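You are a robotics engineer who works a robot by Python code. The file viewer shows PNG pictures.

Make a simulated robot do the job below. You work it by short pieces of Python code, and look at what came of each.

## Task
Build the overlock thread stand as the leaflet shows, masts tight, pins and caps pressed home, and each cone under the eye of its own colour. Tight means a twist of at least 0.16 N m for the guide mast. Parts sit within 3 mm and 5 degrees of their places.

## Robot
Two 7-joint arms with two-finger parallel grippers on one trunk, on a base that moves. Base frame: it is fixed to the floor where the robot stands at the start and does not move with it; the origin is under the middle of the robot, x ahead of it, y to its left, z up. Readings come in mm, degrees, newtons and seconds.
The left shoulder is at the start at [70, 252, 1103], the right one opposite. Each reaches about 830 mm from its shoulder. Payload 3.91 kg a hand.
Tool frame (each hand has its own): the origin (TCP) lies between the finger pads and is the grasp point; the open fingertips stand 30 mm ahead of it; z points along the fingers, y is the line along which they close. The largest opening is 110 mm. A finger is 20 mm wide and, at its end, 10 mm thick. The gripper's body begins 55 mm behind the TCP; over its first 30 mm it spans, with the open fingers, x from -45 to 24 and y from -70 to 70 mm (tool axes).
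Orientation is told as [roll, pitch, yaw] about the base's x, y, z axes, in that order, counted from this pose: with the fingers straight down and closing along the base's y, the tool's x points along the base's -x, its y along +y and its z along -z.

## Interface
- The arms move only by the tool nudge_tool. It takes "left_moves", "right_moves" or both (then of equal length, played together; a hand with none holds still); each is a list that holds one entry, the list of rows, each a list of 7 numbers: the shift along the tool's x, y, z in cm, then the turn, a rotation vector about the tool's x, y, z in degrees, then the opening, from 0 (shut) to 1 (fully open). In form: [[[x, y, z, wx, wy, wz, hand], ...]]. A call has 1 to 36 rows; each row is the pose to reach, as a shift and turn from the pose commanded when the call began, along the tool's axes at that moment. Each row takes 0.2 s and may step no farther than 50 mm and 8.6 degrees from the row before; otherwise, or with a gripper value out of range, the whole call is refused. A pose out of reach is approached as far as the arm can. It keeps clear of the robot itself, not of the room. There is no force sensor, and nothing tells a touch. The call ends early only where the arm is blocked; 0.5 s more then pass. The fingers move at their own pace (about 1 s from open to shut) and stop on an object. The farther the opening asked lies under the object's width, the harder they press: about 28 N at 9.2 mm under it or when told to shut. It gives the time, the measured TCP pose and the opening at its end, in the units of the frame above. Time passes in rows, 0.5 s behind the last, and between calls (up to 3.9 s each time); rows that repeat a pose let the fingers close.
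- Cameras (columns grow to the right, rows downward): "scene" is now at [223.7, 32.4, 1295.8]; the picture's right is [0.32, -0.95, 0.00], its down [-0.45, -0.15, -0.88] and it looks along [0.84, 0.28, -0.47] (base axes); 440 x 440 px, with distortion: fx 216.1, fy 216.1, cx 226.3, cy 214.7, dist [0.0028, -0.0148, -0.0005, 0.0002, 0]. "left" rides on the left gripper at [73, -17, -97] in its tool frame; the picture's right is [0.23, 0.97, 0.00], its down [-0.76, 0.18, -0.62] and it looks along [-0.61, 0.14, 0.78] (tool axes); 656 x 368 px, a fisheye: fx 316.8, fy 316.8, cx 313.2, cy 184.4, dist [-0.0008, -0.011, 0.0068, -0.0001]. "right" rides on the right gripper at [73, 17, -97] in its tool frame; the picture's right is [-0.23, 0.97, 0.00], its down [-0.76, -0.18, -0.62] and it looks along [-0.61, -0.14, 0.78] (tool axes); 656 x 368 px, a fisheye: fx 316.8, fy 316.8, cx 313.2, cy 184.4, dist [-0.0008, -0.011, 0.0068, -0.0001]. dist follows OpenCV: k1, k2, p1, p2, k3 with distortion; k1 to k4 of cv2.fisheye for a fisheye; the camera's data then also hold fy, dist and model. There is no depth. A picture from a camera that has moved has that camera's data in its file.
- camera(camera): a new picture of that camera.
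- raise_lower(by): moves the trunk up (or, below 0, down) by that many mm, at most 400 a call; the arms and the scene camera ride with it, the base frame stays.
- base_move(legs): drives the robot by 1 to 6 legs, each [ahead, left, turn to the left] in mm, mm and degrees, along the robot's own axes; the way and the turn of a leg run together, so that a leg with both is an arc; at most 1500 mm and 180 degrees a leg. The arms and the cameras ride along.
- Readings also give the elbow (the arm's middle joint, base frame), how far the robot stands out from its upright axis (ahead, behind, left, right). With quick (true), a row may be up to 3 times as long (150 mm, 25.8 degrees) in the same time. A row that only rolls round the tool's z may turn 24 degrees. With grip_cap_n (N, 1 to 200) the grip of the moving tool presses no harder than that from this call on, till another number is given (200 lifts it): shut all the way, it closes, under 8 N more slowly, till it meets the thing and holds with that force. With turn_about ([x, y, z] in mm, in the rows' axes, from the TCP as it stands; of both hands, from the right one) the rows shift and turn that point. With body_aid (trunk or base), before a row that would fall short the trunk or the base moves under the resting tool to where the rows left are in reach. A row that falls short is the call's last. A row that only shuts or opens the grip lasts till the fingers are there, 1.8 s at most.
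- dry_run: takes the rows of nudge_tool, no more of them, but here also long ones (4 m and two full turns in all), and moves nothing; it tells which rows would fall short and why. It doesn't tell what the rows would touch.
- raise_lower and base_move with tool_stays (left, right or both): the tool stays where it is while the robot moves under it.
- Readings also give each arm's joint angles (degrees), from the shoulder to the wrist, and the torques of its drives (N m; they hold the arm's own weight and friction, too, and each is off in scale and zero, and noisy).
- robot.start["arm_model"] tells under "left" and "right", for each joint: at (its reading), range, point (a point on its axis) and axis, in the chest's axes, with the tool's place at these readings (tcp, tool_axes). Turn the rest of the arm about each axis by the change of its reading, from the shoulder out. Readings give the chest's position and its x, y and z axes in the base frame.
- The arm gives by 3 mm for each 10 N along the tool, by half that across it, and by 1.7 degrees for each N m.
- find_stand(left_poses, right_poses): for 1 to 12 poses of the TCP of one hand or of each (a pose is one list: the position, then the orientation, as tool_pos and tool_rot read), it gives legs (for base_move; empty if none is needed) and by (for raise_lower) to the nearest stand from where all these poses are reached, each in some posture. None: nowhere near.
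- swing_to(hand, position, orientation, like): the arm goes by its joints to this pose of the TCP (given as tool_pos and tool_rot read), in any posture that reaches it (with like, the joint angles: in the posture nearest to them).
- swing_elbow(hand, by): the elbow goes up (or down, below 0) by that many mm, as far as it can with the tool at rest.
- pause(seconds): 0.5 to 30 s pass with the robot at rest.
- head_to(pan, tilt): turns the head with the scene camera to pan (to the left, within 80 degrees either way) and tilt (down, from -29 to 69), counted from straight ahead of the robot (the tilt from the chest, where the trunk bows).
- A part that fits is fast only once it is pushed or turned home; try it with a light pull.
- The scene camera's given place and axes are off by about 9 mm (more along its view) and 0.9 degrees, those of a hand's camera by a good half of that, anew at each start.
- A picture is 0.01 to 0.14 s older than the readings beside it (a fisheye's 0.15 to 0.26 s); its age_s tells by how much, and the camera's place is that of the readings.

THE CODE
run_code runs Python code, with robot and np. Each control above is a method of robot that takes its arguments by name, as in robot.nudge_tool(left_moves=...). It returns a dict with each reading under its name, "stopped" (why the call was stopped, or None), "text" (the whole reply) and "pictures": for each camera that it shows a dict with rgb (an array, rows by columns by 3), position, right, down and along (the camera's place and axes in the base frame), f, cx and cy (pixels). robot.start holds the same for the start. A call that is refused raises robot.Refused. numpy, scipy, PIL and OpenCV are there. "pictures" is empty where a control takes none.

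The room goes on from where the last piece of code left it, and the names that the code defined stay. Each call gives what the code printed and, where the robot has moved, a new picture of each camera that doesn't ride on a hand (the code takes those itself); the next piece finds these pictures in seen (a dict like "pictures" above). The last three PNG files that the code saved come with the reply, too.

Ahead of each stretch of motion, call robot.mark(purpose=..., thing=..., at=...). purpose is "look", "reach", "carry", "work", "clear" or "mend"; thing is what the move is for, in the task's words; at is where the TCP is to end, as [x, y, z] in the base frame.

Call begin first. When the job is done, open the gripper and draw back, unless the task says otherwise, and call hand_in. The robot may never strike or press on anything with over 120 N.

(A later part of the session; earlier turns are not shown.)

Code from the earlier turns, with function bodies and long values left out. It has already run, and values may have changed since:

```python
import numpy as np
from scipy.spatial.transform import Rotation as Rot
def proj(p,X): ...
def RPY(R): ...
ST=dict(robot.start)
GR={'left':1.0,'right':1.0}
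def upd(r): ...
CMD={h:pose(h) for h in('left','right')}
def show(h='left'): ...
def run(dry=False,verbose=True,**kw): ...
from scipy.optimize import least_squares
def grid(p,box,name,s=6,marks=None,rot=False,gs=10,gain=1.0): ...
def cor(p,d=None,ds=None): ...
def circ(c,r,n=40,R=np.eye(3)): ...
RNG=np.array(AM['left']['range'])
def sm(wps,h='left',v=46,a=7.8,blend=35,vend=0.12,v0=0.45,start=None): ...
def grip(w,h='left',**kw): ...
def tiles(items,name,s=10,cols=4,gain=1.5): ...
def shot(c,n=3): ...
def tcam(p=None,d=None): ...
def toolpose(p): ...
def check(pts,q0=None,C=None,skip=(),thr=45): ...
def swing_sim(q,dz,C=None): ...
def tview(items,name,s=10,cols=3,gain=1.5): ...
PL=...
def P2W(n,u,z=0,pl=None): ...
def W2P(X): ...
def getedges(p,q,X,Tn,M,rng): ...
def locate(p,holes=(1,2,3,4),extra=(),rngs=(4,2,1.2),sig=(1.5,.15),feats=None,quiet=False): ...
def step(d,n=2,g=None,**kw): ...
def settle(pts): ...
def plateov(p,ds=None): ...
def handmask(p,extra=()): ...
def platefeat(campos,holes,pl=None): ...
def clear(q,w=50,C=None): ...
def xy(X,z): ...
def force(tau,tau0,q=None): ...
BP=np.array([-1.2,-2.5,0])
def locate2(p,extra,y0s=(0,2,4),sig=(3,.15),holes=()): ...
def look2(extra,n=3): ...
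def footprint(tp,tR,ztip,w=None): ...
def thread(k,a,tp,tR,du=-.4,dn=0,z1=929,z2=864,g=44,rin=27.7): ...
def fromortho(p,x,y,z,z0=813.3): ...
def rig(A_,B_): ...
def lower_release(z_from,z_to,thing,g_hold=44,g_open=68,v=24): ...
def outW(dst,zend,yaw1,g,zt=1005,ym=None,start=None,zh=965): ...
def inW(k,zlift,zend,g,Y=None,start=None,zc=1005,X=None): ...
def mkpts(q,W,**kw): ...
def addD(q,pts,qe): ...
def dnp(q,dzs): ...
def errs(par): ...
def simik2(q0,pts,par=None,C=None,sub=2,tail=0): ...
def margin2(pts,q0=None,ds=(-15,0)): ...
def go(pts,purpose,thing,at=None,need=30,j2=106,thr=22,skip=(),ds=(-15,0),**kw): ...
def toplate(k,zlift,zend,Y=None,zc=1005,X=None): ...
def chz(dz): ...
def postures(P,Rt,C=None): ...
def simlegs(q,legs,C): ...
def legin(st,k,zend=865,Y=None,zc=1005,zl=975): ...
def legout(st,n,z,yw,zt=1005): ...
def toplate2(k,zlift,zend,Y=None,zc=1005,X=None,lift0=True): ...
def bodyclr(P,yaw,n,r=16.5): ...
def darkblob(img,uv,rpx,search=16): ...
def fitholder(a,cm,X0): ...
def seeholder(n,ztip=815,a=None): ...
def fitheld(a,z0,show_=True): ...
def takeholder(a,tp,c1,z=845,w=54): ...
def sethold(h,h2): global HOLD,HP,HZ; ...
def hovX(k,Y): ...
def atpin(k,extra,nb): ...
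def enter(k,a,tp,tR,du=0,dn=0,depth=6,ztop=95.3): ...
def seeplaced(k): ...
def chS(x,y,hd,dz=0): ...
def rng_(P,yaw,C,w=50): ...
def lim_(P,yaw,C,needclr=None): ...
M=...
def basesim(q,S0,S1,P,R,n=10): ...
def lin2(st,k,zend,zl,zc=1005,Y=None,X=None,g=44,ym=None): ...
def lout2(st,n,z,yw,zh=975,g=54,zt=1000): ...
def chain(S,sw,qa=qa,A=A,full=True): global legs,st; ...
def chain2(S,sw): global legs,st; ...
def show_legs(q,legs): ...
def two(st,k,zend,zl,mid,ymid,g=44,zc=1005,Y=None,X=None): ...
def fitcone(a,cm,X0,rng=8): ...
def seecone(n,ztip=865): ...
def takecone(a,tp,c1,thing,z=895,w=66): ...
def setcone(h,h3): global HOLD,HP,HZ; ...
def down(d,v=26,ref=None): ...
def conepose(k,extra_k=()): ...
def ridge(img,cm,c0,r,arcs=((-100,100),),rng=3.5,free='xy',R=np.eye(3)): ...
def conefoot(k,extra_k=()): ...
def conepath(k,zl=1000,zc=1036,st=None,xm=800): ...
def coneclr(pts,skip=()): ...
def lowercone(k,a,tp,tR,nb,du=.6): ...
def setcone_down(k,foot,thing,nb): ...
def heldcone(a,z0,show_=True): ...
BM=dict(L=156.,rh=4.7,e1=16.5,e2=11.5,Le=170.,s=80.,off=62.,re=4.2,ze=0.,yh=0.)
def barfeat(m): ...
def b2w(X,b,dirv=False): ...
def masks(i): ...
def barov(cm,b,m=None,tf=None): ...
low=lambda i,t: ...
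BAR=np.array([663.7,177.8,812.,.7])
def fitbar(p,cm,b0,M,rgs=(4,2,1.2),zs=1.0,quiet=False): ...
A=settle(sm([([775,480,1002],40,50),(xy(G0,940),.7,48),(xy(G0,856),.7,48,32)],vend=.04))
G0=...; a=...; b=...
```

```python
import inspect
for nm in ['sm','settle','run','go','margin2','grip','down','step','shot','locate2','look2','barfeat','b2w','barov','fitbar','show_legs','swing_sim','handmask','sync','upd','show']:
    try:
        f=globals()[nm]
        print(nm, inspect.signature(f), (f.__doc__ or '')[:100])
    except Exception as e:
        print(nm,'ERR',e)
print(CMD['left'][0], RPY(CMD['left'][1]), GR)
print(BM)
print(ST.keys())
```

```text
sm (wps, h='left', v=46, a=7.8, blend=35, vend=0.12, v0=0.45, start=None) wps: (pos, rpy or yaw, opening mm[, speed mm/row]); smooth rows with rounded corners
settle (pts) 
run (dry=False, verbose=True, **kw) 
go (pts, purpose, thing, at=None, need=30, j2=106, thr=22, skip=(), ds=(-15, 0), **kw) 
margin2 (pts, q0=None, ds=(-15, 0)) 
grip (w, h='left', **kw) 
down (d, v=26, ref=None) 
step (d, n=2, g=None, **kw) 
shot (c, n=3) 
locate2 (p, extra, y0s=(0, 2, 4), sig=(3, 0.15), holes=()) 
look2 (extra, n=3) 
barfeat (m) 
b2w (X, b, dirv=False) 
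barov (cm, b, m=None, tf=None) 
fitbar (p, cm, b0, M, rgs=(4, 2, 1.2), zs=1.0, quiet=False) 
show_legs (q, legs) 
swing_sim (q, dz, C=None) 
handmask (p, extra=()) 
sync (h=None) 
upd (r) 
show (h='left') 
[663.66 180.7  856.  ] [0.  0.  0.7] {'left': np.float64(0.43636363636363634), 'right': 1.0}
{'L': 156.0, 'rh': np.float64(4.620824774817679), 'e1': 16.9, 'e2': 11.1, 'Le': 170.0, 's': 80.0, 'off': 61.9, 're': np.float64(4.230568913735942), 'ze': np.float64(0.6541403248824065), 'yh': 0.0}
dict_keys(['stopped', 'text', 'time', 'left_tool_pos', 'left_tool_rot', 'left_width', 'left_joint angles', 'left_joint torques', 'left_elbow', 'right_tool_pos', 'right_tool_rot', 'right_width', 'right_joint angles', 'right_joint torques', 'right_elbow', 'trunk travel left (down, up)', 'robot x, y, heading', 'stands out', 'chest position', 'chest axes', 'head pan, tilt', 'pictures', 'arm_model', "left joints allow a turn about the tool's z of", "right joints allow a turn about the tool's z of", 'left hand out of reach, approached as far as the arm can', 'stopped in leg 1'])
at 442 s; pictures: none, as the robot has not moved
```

```python
import dis
from PIL import Image
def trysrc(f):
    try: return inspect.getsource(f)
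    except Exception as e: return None
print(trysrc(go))
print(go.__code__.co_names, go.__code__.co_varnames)
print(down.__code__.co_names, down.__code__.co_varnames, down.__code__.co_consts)
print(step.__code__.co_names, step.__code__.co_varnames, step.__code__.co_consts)
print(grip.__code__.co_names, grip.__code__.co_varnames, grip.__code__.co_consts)
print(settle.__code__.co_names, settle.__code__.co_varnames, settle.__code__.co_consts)
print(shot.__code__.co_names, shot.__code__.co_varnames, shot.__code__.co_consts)
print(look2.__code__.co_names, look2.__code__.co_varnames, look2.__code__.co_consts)
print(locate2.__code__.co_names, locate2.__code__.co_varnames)
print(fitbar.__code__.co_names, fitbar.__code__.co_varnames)
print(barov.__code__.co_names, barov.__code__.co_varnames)
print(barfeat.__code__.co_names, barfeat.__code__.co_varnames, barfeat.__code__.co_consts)
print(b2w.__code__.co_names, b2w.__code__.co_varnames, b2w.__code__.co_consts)
print(type(a), a.keys() if isinstance(a,dict) else None)
Image.fromarray(a['rgb'].astype(np.uint8)).resize((1312,736),Image.LANCZOS).save('a.png')
s=robot.camera(camera='scene')['pictures']['scene']
Image.fromarray(s['rgb']).resize((880,880),Image.LANCZOS).save('s.png')
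```

```text
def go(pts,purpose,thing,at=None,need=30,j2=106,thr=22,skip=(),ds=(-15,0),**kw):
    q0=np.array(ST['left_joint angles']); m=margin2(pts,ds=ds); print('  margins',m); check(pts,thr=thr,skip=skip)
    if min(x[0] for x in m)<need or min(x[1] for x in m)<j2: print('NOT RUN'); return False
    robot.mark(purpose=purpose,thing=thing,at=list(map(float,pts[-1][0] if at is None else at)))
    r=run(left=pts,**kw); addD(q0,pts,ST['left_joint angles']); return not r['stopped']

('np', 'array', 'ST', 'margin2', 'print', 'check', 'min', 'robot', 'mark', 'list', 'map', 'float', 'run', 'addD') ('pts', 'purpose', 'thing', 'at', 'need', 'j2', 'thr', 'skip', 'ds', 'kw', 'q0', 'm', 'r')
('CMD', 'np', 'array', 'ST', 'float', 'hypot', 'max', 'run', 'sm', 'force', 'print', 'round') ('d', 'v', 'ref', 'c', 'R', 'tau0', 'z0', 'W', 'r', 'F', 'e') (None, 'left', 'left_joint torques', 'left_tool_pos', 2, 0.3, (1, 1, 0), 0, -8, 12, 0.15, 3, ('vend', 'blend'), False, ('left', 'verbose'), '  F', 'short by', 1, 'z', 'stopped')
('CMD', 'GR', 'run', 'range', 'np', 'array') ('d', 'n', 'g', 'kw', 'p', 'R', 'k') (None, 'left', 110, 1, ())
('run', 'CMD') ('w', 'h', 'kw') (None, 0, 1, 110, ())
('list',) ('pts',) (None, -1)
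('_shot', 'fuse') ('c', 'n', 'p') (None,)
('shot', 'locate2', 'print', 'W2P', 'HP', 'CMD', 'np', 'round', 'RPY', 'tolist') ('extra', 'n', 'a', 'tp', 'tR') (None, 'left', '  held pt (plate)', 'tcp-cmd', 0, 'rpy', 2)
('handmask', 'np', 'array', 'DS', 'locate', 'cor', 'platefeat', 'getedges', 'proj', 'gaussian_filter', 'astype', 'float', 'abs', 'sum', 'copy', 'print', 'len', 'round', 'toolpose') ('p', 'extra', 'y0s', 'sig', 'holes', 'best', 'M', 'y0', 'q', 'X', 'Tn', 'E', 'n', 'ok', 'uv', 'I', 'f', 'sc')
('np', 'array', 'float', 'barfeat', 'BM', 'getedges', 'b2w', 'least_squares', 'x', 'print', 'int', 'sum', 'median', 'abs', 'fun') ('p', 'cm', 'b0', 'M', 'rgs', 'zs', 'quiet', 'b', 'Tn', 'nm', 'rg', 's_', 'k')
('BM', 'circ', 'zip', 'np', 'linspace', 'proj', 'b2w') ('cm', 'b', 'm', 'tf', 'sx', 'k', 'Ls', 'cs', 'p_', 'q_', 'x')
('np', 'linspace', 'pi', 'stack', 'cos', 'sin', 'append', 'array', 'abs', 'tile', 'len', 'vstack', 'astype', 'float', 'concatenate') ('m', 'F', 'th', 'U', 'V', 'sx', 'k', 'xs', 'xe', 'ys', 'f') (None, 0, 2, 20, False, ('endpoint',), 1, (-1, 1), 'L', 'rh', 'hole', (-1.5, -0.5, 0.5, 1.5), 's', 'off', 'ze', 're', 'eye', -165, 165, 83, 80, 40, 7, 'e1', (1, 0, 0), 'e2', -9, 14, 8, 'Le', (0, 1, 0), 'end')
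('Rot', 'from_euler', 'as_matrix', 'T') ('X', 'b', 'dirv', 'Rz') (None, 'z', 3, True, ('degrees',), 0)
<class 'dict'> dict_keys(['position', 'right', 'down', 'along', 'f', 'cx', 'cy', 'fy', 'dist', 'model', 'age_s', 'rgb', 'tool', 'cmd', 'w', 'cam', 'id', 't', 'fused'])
at 442 s; pictures: a.png, s.png
```

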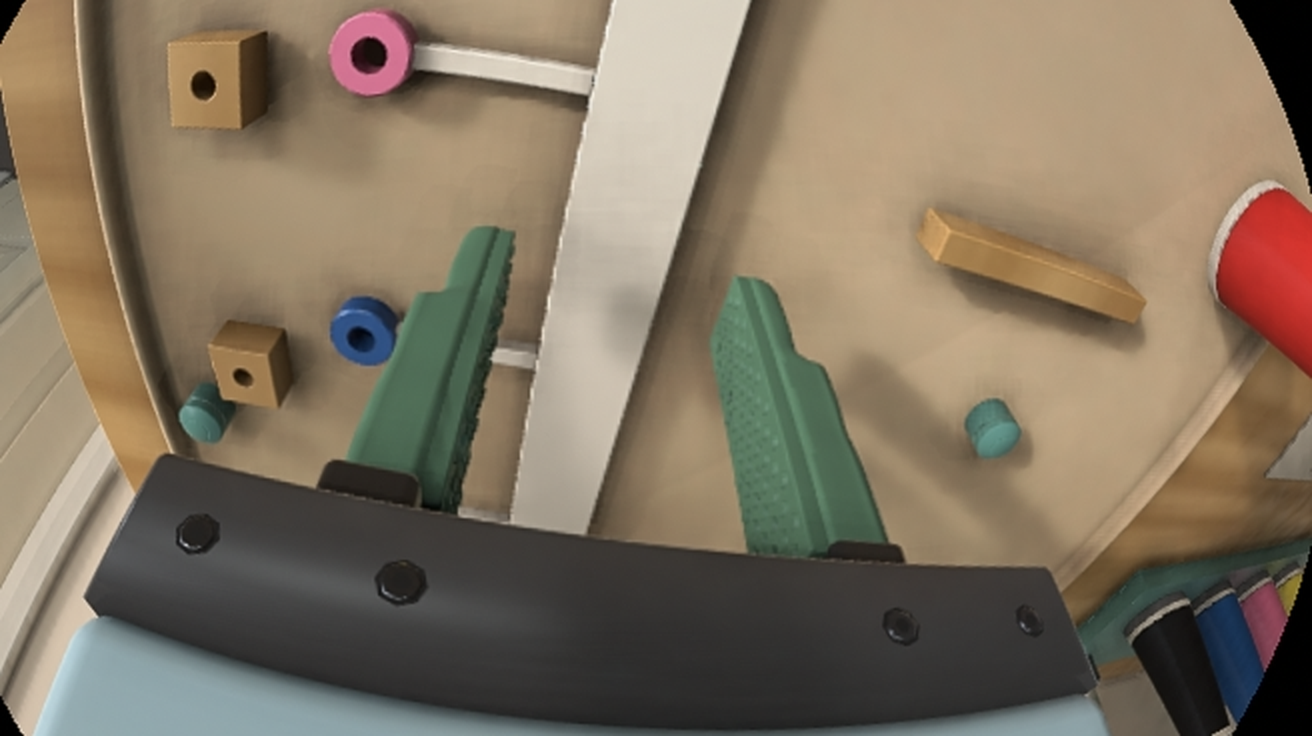

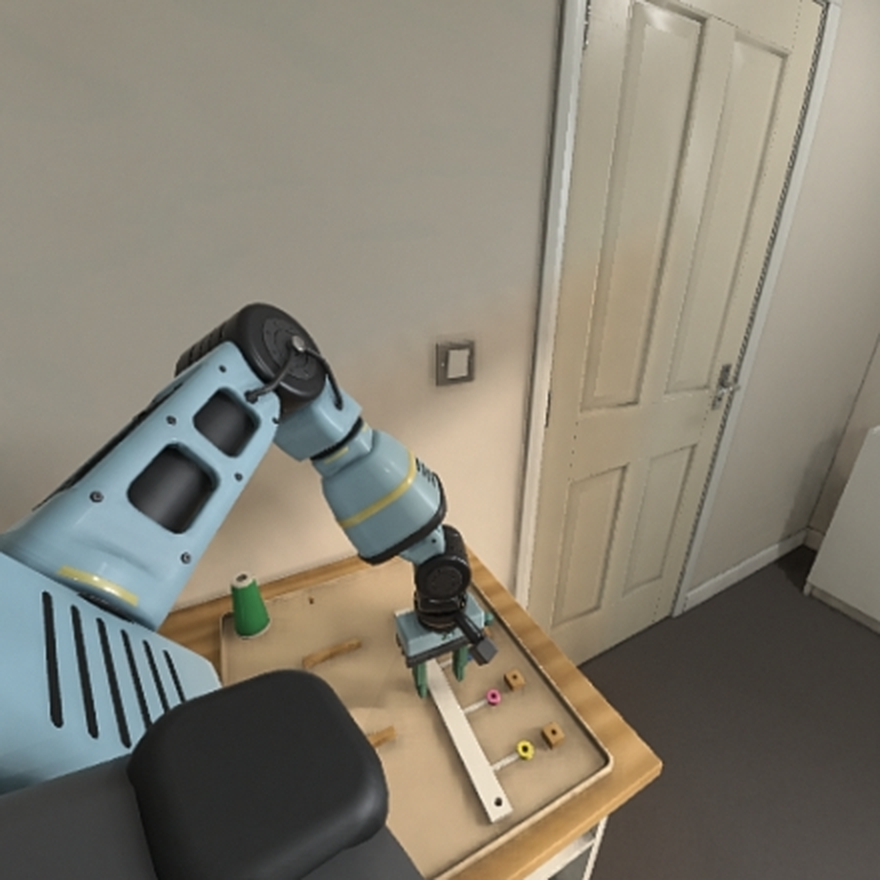

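```python
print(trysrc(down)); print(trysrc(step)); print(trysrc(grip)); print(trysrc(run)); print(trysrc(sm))
robot.mark(purpose='reach',thing='guide bar',at=[665,181.5,836.3])
F,sh=down(19.9,v=22)
show()
a=shot('left')
cm=cor(a); M=handmask(a)
b=fitbar(a,cm,[665.1,178.6,810.6,0.6],M)
print(b, toolpose(a) if True else None)
Image.fromarray(a['rgb'].astype(np.uint8)).resize((1312,736),Image.LANCZOS).save('a.png')
```

```text
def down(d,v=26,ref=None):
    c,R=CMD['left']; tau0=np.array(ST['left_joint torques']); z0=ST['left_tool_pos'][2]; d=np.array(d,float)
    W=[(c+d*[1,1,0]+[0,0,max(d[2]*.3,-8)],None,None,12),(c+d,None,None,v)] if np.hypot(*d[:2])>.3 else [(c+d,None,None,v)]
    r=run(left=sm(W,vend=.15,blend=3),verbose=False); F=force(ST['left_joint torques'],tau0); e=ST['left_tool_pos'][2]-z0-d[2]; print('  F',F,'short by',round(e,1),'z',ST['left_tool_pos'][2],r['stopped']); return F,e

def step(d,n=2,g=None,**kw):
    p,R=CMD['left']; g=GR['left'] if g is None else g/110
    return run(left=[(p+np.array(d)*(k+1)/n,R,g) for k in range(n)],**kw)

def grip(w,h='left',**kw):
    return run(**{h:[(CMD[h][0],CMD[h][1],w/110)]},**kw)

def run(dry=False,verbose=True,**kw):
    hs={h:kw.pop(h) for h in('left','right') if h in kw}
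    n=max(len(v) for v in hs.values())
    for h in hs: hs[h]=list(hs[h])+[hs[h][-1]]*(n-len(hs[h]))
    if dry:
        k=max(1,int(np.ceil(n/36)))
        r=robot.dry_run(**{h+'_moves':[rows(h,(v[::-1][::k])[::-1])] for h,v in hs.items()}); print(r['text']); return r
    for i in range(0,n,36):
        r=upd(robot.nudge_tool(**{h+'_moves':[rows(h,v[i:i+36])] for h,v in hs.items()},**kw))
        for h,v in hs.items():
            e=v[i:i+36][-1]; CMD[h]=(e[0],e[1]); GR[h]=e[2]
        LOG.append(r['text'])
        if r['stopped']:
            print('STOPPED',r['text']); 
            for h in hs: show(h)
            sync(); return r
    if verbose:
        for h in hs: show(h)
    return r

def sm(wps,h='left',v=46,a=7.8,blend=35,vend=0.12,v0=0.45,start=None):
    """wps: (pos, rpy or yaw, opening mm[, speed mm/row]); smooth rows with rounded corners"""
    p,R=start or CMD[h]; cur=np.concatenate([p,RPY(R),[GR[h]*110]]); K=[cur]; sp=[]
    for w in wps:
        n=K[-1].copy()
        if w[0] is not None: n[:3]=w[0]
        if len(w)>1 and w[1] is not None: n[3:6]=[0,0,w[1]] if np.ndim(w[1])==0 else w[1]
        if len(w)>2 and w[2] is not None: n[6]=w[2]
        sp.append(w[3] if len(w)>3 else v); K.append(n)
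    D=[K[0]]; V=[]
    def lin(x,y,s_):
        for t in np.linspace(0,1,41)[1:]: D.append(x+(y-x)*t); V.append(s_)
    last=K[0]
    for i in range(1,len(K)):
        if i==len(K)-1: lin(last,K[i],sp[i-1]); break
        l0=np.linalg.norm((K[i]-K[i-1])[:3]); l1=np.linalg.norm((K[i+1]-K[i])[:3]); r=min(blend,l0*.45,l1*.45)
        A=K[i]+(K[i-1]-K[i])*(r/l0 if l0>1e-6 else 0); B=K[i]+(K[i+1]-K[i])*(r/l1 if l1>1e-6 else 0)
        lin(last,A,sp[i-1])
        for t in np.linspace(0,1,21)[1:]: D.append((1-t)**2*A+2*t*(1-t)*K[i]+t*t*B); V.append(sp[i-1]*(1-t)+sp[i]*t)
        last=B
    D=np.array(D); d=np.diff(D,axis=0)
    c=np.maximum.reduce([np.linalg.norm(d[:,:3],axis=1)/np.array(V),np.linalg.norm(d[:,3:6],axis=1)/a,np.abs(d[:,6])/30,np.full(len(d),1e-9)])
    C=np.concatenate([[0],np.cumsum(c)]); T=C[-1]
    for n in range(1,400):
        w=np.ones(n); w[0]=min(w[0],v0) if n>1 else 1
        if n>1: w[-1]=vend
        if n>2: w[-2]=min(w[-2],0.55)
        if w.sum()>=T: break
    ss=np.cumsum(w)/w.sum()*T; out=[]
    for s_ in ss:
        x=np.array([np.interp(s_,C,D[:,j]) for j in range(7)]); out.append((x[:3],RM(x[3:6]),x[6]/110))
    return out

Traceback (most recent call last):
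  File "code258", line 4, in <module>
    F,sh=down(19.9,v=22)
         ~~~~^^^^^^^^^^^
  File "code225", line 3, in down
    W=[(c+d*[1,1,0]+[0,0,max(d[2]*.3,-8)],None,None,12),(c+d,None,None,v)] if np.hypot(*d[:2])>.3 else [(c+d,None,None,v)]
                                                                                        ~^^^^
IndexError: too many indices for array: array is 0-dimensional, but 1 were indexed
at 442 s; pictures: none, as the robot has not moved
```

```python
robot.mark(purpose='reach',thing='guide bar',at=[665,181.5,836.3])
F,sh=down([0,0,-20.0],v=22)
show()
a=shot('left')
cm=cor(a); M=handmask(a)
b=fitbar(a,cm,[665.1,178.6,810.6,0.6],M)
print(b, toolpose(a))
Image.fromarray(a['rgb'].astype(np.uint8)).resize((1312,736),Image.LANCZOS).save('a.png')
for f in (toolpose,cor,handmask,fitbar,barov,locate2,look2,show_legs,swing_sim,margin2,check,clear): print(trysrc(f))
```

```text
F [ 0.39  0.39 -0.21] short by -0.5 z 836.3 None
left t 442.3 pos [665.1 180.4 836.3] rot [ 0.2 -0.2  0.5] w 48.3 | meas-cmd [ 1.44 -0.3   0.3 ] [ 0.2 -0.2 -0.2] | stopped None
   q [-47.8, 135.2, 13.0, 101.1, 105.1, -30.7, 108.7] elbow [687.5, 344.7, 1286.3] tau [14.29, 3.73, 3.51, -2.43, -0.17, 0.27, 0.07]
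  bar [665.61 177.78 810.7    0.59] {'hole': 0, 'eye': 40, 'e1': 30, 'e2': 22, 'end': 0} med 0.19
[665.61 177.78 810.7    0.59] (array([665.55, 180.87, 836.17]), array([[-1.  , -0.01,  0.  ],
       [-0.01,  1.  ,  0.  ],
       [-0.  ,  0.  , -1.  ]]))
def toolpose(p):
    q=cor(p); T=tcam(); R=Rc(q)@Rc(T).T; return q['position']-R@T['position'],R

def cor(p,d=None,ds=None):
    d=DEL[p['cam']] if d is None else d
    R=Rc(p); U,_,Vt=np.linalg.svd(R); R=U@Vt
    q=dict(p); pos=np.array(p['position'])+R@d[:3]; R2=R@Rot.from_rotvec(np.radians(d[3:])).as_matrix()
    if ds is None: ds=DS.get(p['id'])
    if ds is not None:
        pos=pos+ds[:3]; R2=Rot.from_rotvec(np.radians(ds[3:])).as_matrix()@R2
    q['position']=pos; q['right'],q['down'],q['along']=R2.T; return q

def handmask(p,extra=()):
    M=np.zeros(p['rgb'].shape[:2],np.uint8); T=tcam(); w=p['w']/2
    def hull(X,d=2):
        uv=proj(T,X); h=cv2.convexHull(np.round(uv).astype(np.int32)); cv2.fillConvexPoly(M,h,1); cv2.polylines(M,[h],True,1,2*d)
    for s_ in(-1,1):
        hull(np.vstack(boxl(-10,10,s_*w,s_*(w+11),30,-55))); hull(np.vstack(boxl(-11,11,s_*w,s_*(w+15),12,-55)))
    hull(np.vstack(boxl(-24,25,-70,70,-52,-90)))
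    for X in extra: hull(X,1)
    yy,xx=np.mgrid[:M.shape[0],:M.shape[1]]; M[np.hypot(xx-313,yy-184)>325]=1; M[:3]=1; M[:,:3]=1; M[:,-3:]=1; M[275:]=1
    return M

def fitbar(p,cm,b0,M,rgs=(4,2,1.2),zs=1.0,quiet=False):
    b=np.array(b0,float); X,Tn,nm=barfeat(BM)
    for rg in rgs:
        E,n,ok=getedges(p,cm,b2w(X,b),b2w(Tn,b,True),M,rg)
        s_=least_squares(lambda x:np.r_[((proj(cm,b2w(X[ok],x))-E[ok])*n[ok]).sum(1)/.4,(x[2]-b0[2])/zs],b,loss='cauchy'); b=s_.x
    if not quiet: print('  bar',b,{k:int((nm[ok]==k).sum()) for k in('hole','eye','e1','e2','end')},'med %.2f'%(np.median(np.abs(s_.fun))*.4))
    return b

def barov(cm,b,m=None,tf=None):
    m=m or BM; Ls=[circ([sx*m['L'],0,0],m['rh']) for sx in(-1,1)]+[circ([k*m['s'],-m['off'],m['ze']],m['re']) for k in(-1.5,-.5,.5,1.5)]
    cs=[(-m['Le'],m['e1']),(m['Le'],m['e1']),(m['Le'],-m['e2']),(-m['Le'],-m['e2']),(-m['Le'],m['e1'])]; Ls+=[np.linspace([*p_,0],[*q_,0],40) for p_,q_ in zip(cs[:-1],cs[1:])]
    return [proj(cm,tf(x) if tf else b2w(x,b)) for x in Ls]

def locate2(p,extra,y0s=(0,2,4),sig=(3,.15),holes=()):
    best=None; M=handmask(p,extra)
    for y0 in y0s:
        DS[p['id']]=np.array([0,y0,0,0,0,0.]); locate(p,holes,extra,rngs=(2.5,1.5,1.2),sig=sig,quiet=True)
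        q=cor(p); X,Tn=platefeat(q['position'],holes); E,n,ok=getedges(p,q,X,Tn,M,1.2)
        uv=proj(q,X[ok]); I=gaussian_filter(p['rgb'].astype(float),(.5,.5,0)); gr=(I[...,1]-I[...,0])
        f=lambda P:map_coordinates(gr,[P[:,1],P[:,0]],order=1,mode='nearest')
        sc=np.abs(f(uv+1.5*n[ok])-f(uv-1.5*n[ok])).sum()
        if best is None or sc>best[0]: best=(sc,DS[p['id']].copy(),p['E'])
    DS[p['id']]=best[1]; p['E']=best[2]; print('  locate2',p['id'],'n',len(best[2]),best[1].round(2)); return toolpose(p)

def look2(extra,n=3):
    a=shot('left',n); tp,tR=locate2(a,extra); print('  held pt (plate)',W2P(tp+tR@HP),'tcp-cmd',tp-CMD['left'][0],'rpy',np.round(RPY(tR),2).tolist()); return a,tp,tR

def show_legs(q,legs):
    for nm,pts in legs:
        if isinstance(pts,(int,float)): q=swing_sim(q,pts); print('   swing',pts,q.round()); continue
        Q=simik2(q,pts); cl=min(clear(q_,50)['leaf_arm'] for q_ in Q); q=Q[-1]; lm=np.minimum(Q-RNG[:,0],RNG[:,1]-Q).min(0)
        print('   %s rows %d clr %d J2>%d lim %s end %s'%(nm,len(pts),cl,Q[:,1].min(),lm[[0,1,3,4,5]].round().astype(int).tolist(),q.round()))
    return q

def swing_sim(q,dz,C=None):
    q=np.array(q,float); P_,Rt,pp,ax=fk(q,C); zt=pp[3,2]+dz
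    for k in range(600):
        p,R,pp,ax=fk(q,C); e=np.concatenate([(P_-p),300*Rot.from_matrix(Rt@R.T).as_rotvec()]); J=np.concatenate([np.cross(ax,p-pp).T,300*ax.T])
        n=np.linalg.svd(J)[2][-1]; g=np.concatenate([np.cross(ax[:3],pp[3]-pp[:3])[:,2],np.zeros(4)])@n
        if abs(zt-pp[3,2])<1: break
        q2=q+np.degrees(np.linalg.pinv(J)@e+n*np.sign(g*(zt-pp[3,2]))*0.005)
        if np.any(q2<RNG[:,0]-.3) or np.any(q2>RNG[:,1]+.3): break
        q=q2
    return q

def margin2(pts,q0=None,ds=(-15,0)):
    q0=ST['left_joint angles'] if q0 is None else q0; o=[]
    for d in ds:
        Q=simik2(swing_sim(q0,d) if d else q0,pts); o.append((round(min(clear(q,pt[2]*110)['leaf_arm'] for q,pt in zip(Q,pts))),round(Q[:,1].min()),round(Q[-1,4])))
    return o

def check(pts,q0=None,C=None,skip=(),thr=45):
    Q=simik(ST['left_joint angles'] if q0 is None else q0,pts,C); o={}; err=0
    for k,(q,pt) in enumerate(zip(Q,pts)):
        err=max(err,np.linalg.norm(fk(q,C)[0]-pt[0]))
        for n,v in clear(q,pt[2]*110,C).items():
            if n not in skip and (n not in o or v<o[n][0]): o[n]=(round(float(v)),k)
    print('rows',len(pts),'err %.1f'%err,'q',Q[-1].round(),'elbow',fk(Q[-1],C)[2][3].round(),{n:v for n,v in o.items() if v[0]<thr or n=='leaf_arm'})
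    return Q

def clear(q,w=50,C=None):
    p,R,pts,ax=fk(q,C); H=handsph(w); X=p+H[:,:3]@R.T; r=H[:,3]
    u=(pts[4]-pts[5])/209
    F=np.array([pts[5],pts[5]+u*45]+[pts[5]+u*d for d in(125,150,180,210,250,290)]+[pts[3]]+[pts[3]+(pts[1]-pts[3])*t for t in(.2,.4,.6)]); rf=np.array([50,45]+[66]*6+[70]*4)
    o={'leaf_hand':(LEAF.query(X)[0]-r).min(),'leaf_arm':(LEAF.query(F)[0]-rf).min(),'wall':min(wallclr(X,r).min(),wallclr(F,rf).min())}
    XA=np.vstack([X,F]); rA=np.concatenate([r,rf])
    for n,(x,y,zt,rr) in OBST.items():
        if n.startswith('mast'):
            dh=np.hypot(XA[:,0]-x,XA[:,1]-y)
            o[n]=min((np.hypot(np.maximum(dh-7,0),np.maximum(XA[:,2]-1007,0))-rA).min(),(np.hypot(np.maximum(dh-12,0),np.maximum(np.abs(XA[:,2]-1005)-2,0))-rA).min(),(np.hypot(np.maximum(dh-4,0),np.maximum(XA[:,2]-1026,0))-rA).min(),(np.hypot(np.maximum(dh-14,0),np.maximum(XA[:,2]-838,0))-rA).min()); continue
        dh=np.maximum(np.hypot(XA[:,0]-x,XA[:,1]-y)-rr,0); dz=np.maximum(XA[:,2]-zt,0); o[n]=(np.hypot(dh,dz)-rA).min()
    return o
at 442 s; pictures: scene, a.png
```

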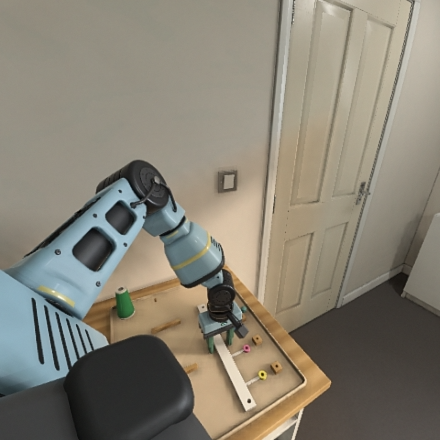

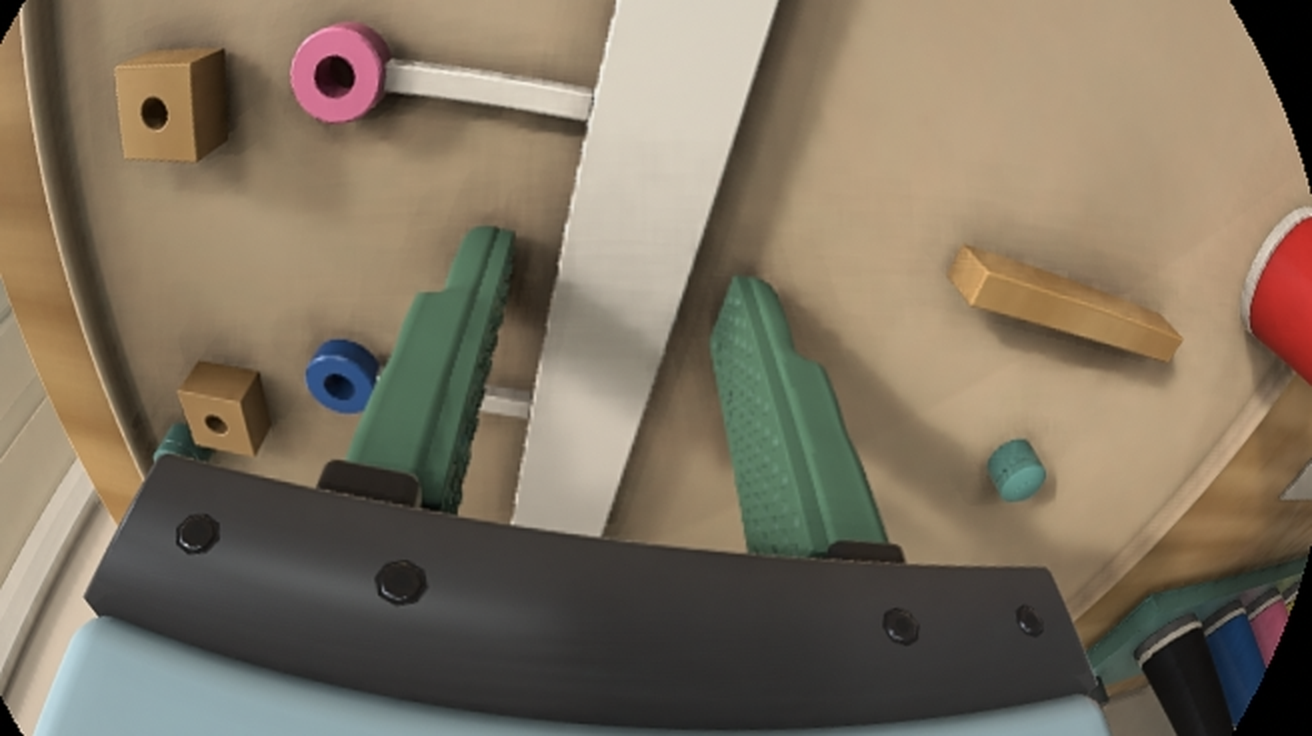

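```python
robot.mark(purpose='reach',thing='guide bar',at=[665,180.6,835.4])
tau0=np.array(ST['left_joint torques'])
c,R=CMD['left']; c2=c+[0,0,-0.9]
r=run(left=[(c2,R,44/110),(c2,R,16/110)])
print(force(ST['left_joint torques'],tau0))
a=shot('left')
cm=cor(a); M=handmask(a)
b=fitbar(a,cm,[665.6,177.8,810.7,0.6],M)
tp,tR=toolpose(a); print(b, tp, RPY(tR), a['w'])
Image.fromarray(a['rgb'].astype(np.uint8)).resize((1312,736),Image.LANCZOS).save('a.png')
```

```text
left t 443.3 pos [665.4 181.4 833.7] rot [ 0.2 -0.2  0.5] w 27.1 | meas-cmd [ 1.74  0.7  -1.4 ] [ 0.2 -0.2 -0.2] | stopped None
   q [-48.0, 135.2, 13.1, 100.9, 105.2, -30.7, 108.4] elbow [685.1, 342.4, 1287.5] tau [13.97, 4.28, 3.68, -2.81, -0.11, 0.14, 0.06]
[ 0.38 -0.1  -0.24]
  bar [664.4  178.57 811.62   0.61] {'hole': 0, 'eye': 40, 'e1': 21, 'e2': 8, 'end': 0} med 0.19
[664.4  178.57 811.62   0.61] [665.64 181.55 835.21] [ 0.16 -0.13  0.49] 27.1
at 443 s; pictures: scene, a.png
```

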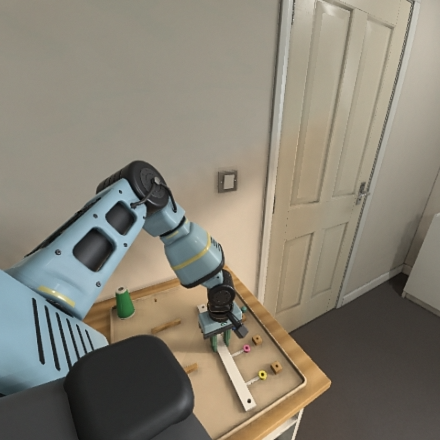

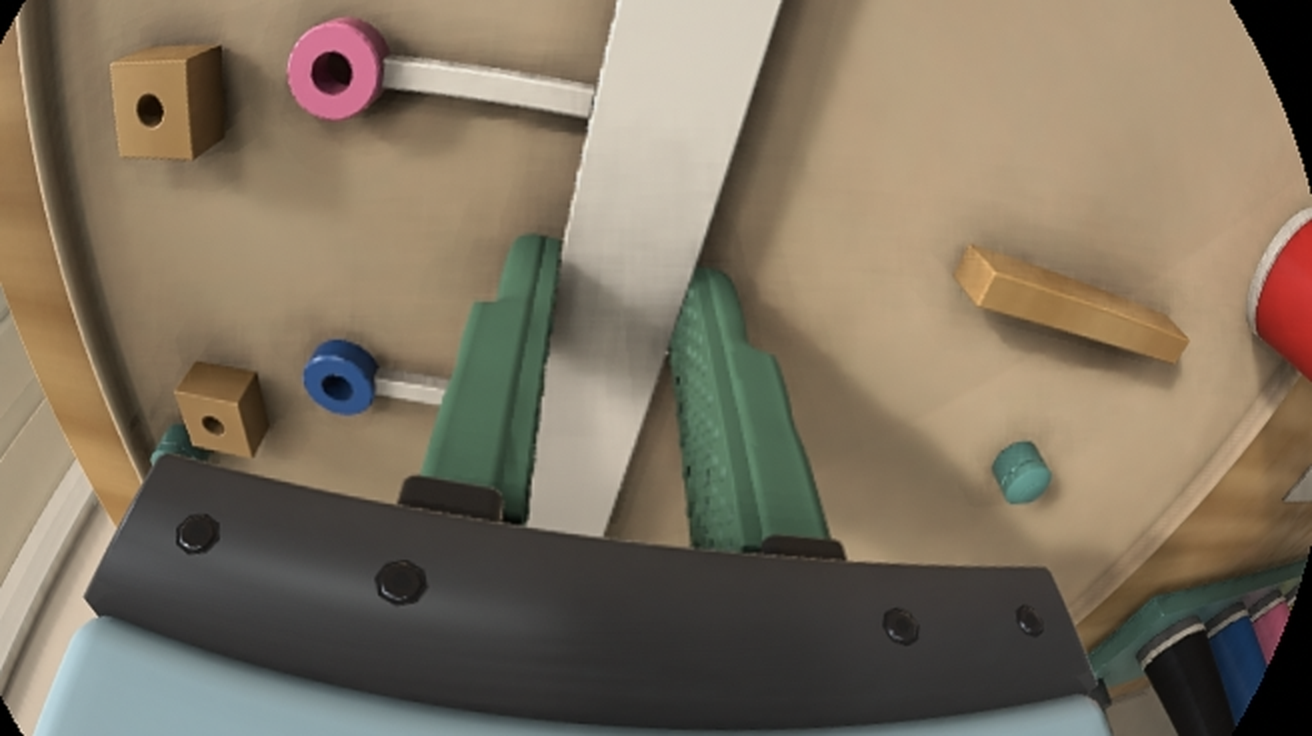

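```python
q0=np.array(ST['left_joint angles']); c,R=CMD['left']
tgt=np.array(list(P2W(62.2+2.9,0))[:2]+[1062.]); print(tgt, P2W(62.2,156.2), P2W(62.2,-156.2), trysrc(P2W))
def route(mid,ymid,sw):
    A=sm([(c+[0,0,25],None,None,25),(np.array(mid),ymid,None)],blend=30)
    legs=[('lift',A)]
    if sw: legs.append(('s',sw))
    B=sm([(np.array([850,480,1070.]),-84.5,None),(tgt+[0,0,6],-84.5,None),(tgt,-84.5,None)],start=(A[-1][0],A[-1][1]),blend=80)
    legs.append(('carry',B)); return legs
for mid,ym,sw in [((760,200,1000),-40,0),((830,190,1040),-84.5,0),((830,190,1040),-84.5,100),((780,190,990),-84.5,100),((780,190,990),-84.5,140),((760,190,990),0,0),((760,190,990),0,60)]:
    print(mid,ym,sw); show_legs(q0,route(mid,ym,sw))
print(RNG)
```

```text
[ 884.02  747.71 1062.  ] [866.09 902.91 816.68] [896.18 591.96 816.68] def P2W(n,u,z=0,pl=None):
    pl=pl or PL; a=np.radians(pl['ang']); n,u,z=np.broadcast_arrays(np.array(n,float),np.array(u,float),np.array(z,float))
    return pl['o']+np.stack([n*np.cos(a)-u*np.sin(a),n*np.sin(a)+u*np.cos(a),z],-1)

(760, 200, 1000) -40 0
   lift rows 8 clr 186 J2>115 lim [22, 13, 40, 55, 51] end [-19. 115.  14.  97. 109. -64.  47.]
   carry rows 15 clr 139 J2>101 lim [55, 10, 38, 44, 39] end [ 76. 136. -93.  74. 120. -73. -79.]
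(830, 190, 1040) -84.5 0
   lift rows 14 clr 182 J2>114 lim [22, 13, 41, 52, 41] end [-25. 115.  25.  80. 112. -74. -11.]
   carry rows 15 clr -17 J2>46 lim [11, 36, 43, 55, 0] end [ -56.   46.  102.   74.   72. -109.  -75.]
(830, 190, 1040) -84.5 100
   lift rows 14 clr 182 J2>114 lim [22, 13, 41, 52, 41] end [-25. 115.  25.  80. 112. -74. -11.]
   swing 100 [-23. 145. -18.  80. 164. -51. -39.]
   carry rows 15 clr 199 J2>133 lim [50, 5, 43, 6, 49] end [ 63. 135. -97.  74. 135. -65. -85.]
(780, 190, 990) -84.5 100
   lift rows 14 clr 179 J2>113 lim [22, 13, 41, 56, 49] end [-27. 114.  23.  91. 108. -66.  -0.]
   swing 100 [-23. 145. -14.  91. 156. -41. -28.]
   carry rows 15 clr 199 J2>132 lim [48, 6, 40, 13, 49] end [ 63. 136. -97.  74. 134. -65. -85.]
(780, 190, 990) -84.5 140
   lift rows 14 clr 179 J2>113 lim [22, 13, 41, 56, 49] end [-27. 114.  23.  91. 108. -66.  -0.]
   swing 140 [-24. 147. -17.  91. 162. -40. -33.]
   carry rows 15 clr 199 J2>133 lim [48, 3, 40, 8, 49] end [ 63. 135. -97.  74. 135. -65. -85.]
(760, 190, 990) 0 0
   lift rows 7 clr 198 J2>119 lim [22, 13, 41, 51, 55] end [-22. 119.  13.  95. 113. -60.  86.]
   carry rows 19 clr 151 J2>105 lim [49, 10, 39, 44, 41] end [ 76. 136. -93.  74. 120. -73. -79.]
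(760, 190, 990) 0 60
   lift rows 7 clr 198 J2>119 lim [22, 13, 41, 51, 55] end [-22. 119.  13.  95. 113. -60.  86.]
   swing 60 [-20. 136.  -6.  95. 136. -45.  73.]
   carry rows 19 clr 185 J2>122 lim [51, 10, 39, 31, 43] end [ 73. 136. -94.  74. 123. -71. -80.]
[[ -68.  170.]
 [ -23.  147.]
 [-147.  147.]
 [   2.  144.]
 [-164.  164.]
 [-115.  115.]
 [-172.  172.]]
at 443 s; pictures: none, as the robot has not moved
```

```python
q0=np.array(ST['left_joint angles']); c,R=CMD['left']
A=sm([(c+[0,0,28],None,None,22),(np.array([765,195,1010.]),-30,None)],blend=30,vend=.3)
B=sm([(np.array([845,390,1070.]),-84.5,None),(tgt+[0,0,8],-84.5,None),(tgt,-84.5,None)],start=(A[-1][0],A[-1][1]),blend=70)
for sw in (60,80): show_legs(q0,[('lift',A),('s',sw),('carry',B)])
ok=go(A,'carry','guide bar',at=[884,747.7,1037.5])
print(ok)
```

```text
lift rows 7 clr 190 J2>116 lim [22, 13, 40, 53, 50] end [-18. 116.  14.  96. 111. -65.  55.]
   swing 60 [-16. 132.  -3.  96. 130. -51.  46.]
   carry rows 17 clr 187 J2>119 lim [55, 10, 43, 37, 44] end [ 72. 136. -95.  74. 125. -70. -81.]
   lift rows 7 clr 190 J2>116 lim [22, 13, 40, 53, 50] end [-18. 116.  14.  96. 111. -65.  55.]
   swing 80 [-17. 139. -10.  96. 142. -45.  38.]
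   carry rows 17 clr 190 J2>123 lim [54, 10, 43, 26, 45] end [ 70. 136. -95.  74. 127. -69. -82.]
  margins [(182, 114, 108), (191, 116, 111)]
rows 7 err 0.0 q [-17. 119.  11.  96. 113. -63.  54.] elbow [ 711.  469. 1330.] {'leaf_arm': (198, 6)}
left t 445.3 pos [ 764.6  197.2 1010.9] rot [  0.1   0.  -30.1] w 27.2 | meas-cmd [-0.4  2.2  0.9] [ 0.09 -0.05 -0.1 ] | stopped None
   q [-16.2, 118.6, 10.4, 96.1, 113.2, -62.8, 54.4] elbow [709.3, 470.9, 1328.9] tau [11.16, 11.6, 7.08, -3.87, -0.09, 0.23, 0.08]
True
at 445 s; pictures: scene
```

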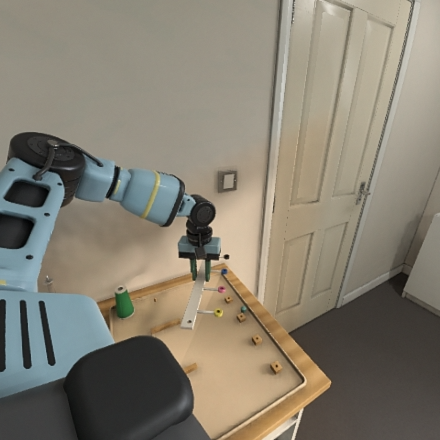

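```python
r=upd(robot.swing_elbow(hand='left',by=60)); show()
a=shot('left',5); T=tcam()
# bar in tool frame: use pseudo world = tool frame flipped (x->-x, z->-z)
Fl=np.diag([-1.,1,-1])
def flipcam(T):
    q=dict(T)
    for k in('position','right','down','along'): q[k]=Fl@np.array(T[k])
    return q
TF=flipcam(T); M=handmask(a)
bt=fitbar(a,TF,[-1.2,-3.0,-23.6,0.1],M,zs=3)
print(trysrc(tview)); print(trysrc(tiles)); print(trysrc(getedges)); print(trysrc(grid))
def drawov(p,ovs,s=2,col=(255,0,0),name='a.png',crop=None):
    im=np.array(Image.fromarray(np.clip(p['rgb'],0,255).astype(np.uint8)).resize((p['rgb'].shape[1]*s,p['rgb'].shape[0]*s),Image.LANCZOS))
    for uv in ovs:
        for u,v in uv:
            x,y=int(round((u+.5)*s-.5)),int(round((v+.5)*s-.5))
            if 0<=x<im.shape[1] and 0<=y<im.shape[0]: im[y,x]=col
    if crop: im=im[crop[1]*s:crop[3]*s,crop[0]*s:crop[2]*s]
    if name: Image.fromarray(im).save(name)
    return im
drawov(a,barov(TF,bt),3,crop=(100,0,450,290))
s=shot('scene',5); tp,tR=toolpose(a)
drawov(s,barov(cor(s),None,tf=lambda X: tp+(b2w(X,bt)@Fl)@tR.T),8,name='s.png',crop=(150,230,260,345))
```

```text
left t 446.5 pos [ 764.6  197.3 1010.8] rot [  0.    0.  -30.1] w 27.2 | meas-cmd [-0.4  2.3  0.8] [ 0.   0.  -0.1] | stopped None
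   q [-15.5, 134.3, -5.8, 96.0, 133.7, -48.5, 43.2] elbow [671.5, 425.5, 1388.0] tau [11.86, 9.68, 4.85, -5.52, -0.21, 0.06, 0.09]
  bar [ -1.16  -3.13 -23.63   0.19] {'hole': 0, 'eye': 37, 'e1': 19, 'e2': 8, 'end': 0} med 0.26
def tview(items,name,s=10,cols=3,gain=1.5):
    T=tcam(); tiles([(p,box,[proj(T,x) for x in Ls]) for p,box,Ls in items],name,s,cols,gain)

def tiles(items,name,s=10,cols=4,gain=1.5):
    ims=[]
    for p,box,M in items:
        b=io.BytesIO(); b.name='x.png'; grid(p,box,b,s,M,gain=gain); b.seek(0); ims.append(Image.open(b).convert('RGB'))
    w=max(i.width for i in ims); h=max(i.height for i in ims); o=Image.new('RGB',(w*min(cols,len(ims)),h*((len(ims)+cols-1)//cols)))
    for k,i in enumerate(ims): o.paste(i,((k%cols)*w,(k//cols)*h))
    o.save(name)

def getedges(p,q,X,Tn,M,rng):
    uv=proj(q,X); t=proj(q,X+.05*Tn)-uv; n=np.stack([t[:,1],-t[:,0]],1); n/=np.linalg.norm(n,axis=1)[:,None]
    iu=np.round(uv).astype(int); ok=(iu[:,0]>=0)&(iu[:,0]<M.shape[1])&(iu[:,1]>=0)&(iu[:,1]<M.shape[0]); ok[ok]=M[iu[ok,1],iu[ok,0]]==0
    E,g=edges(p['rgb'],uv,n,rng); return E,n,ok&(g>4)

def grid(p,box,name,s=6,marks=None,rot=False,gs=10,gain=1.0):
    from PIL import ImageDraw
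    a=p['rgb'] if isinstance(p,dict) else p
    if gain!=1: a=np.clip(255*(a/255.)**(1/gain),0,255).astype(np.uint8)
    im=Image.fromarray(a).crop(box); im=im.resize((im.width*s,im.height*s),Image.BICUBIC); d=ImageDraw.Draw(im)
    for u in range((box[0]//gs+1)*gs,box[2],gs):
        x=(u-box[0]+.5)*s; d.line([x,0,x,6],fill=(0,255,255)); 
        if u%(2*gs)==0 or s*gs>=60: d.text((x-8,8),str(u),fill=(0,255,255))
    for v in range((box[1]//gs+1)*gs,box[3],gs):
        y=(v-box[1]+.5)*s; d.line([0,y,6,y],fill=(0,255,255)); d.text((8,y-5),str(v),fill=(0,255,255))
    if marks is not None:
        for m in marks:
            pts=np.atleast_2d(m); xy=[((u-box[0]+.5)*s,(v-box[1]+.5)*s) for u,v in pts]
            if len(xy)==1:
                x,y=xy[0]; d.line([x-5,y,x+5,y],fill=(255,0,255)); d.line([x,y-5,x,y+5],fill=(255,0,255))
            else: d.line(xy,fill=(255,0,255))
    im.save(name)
at 447 s; pictures: scene, a.png, s.png
```

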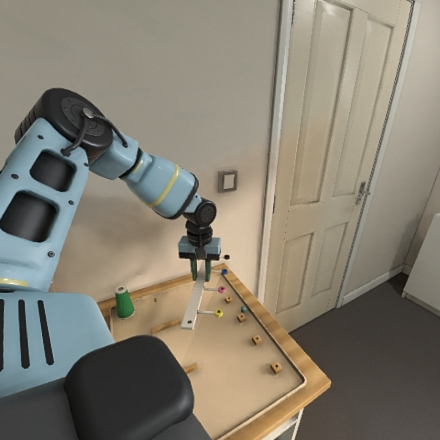

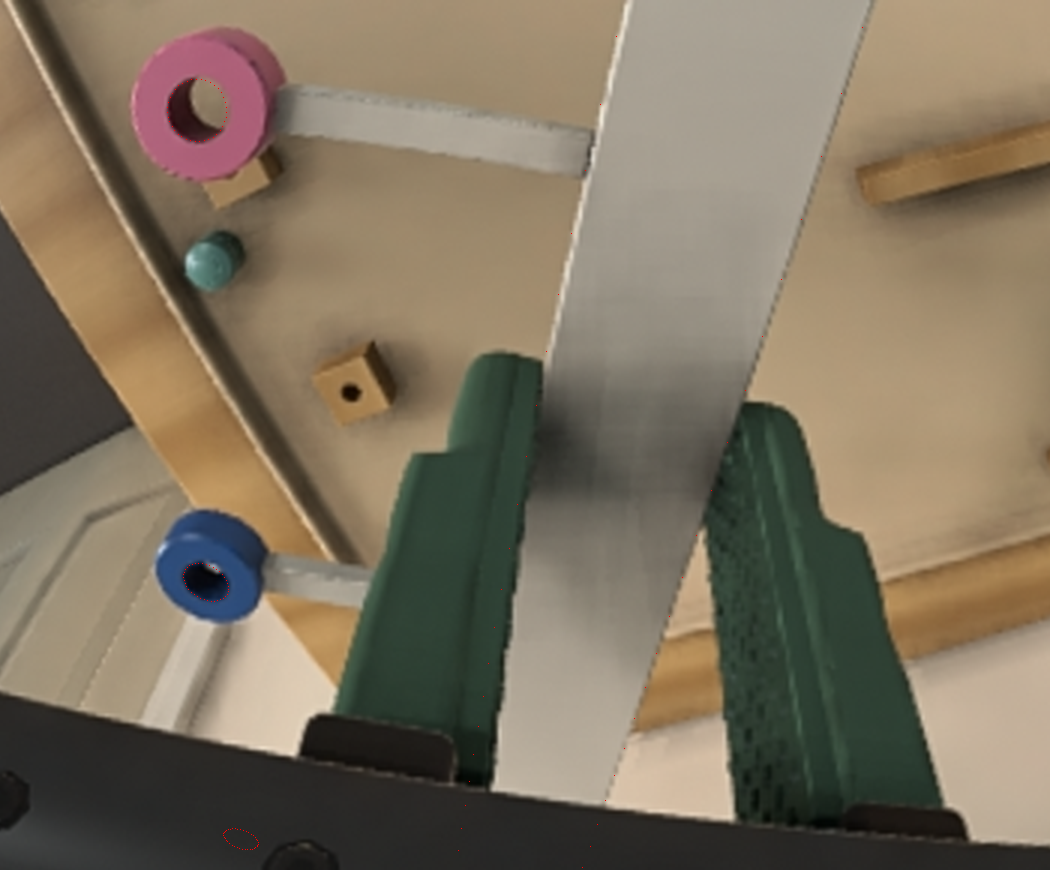

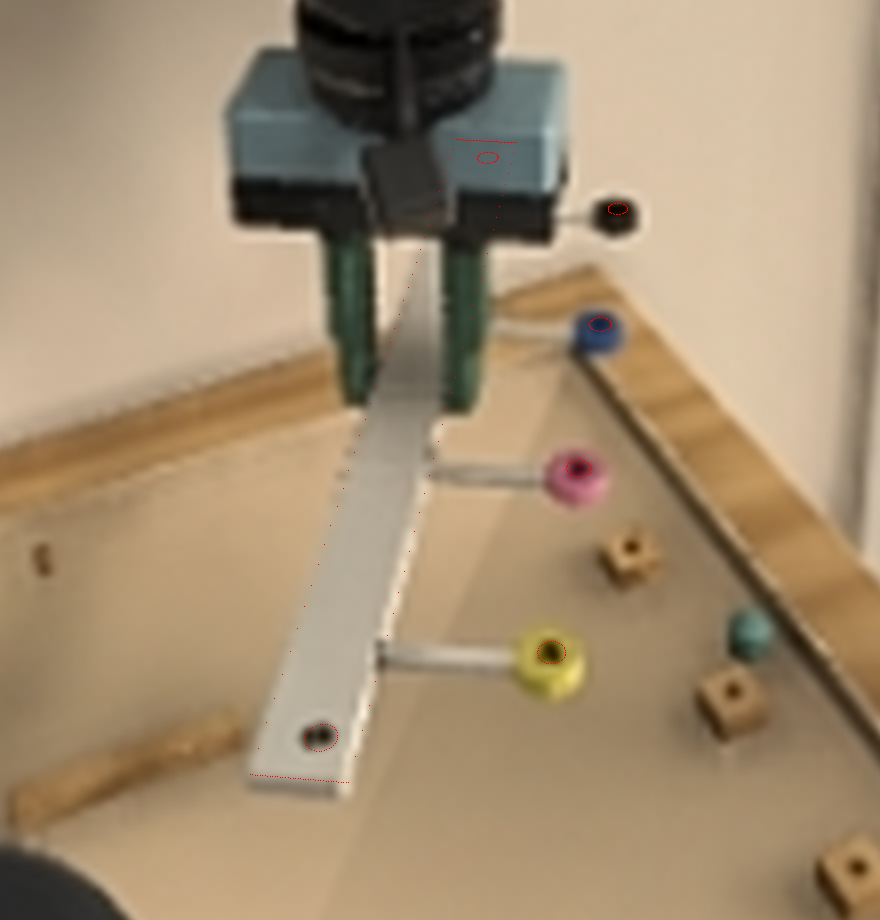

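```python
BT_=bt.copy()
yawb=PL['ang']-90-bt[3]
off=Rot.from_euler('z',yawb,degrees=True).as_matrix()@np.array([bt[0],bt[1],0])
tg=P2W(62.2,0)-off; tg[2]=1062; tg[:2]+=BP[:2] if 'BP' in globals() else (-1.2,-2.5); print(tg,yawb)
B=settle(sm([(np.array([845,390,1071.]),yawb,None),(tg+[0,0,9],yawb,None),(tg,yawb,None)],blend=70))
ok=go(B,'carry','guide bar',at=[884,747,1037.5])
print(ok)
```

```text
[ 883.16  744.07 1062.  ] -84.6670293169671
  margins [(186, 119, 124), (188, 122, 125)]
rows 18 err 0.0 q [ 68. 136. -95.  75. 129. -68. -82.] elbow [ 591.  734. 1350.] {'leaf_arm': (193, 17), 'mastR': (18, 11)}
left t 450.2 pos [ 881.7  742.8 1064.9] rot [  0.3   0.  -84.6] w 27.2 | meas-cmd [-1.46 -1.27  2.9 ] [ 0.03 -0.3   0.07] | stopped None
   q [68.6, 136.7, -94.6, 75.9, 127.2, -68.3, -81.0] elbow [588.6, 737.0, 1348.7] tau [-7.87, 11.51, 5.63, -5.29, -0.2, 0.24, 0.08]
True
at 450 s; pictures: scene
```

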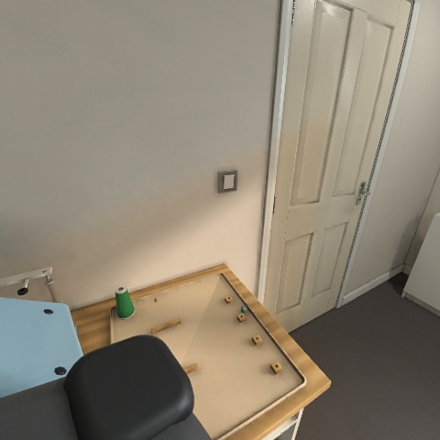

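```python
def barextra(bt):
    o=[]
    f=lambda X:b2w(np.array(X,float),bt)@Fl
    o.append(f([[x,y,z] for x in(-100,170) for y in(-11.5,17.3) for z in(0,-7)]))
    o[0]=np.vstack([f([[x,y,z] for x in np.linspace(-100,170,10) for y in(-11.5,17.3) for z in(0,-7)])])
    for k in(-.5,.5,1.5):
        o.append(f([[k*80+dx,y,z] for dx in(-3.5,3.5) for y in(-11,-55) for z in(0,-7)]))
        o.append(f(np.vstack([circ([k*80,-61.9,z],11) for z in(1,-8)])))
    return o
EXB=barextra(bt)
a=shot('left',5); M=handmask(a)
bt=fitbar(a,TF,BT_,M,zs=3)
tp,tR=locate2(a,EXB)
def barrep(tp,tR,bt):
    f=lambda X:W2P(tp+tR@(Fl@b2w(np.array(X,float),bt)))
    print('  holeL',f([-156,0,-7]),'holeR',f([156,0,-7]),'mid',f([0,0,-7]),'rpy',np.round(RPY(tR),2))
barrep(tp,tR,bt); print(tp-CMD['left'][0])
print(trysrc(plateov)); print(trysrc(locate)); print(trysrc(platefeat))
im=drawov(a,[a['E']],2,name='a.png')
s=shot('scene',5)
grid(s,(0,240,110,330),'s.png',8)
```

```text
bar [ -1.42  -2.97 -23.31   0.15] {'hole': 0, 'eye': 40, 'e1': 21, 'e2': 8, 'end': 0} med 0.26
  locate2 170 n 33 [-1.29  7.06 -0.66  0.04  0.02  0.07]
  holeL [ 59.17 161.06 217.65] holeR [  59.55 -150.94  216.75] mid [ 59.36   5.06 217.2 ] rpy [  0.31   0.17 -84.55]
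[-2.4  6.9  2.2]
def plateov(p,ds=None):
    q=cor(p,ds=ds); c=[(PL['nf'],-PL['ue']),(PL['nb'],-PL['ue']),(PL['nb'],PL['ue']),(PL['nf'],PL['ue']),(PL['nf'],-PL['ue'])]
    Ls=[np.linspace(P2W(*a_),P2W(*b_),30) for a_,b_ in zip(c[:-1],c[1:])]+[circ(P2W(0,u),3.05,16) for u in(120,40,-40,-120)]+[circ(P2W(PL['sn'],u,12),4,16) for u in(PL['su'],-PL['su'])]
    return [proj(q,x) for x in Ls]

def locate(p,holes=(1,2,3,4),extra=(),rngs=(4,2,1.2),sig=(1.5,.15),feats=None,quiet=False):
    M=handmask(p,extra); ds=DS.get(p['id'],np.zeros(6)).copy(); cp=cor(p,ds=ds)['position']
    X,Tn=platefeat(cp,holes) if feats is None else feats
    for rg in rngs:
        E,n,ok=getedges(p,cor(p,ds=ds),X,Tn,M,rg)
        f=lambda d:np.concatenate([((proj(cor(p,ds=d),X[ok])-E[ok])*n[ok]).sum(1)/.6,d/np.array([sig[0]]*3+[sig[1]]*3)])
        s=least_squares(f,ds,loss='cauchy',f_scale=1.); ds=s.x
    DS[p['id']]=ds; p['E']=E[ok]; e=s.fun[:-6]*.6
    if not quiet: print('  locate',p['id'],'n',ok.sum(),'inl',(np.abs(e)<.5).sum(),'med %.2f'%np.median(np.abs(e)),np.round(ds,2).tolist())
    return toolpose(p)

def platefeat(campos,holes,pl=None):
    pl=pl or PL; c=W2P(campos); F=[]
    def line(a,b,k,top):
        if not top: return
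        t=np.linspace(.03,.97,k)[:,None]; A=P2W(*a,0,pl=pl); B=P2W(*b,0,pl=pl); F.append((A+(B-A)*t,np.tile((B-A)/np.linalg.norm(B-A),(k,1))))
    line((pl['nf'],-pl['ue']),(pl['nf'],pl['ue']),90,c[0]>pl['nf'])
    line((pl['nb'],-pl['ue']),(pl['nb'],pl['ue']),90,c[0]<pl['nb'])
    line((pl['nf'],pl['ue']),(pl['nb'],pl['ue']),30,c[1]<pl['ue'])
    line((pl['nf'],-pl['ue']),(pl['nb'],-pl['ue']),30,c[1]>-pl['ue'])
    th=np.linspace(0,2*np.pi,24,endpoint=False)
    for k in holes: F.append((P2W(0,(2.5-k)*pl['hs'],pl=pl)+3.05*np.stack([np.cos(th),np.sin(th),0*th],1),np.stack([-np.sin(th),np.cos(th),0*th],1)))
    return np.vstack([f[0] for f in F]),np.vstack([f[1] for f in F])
at 450 s; pictures: a.png, s.png
```

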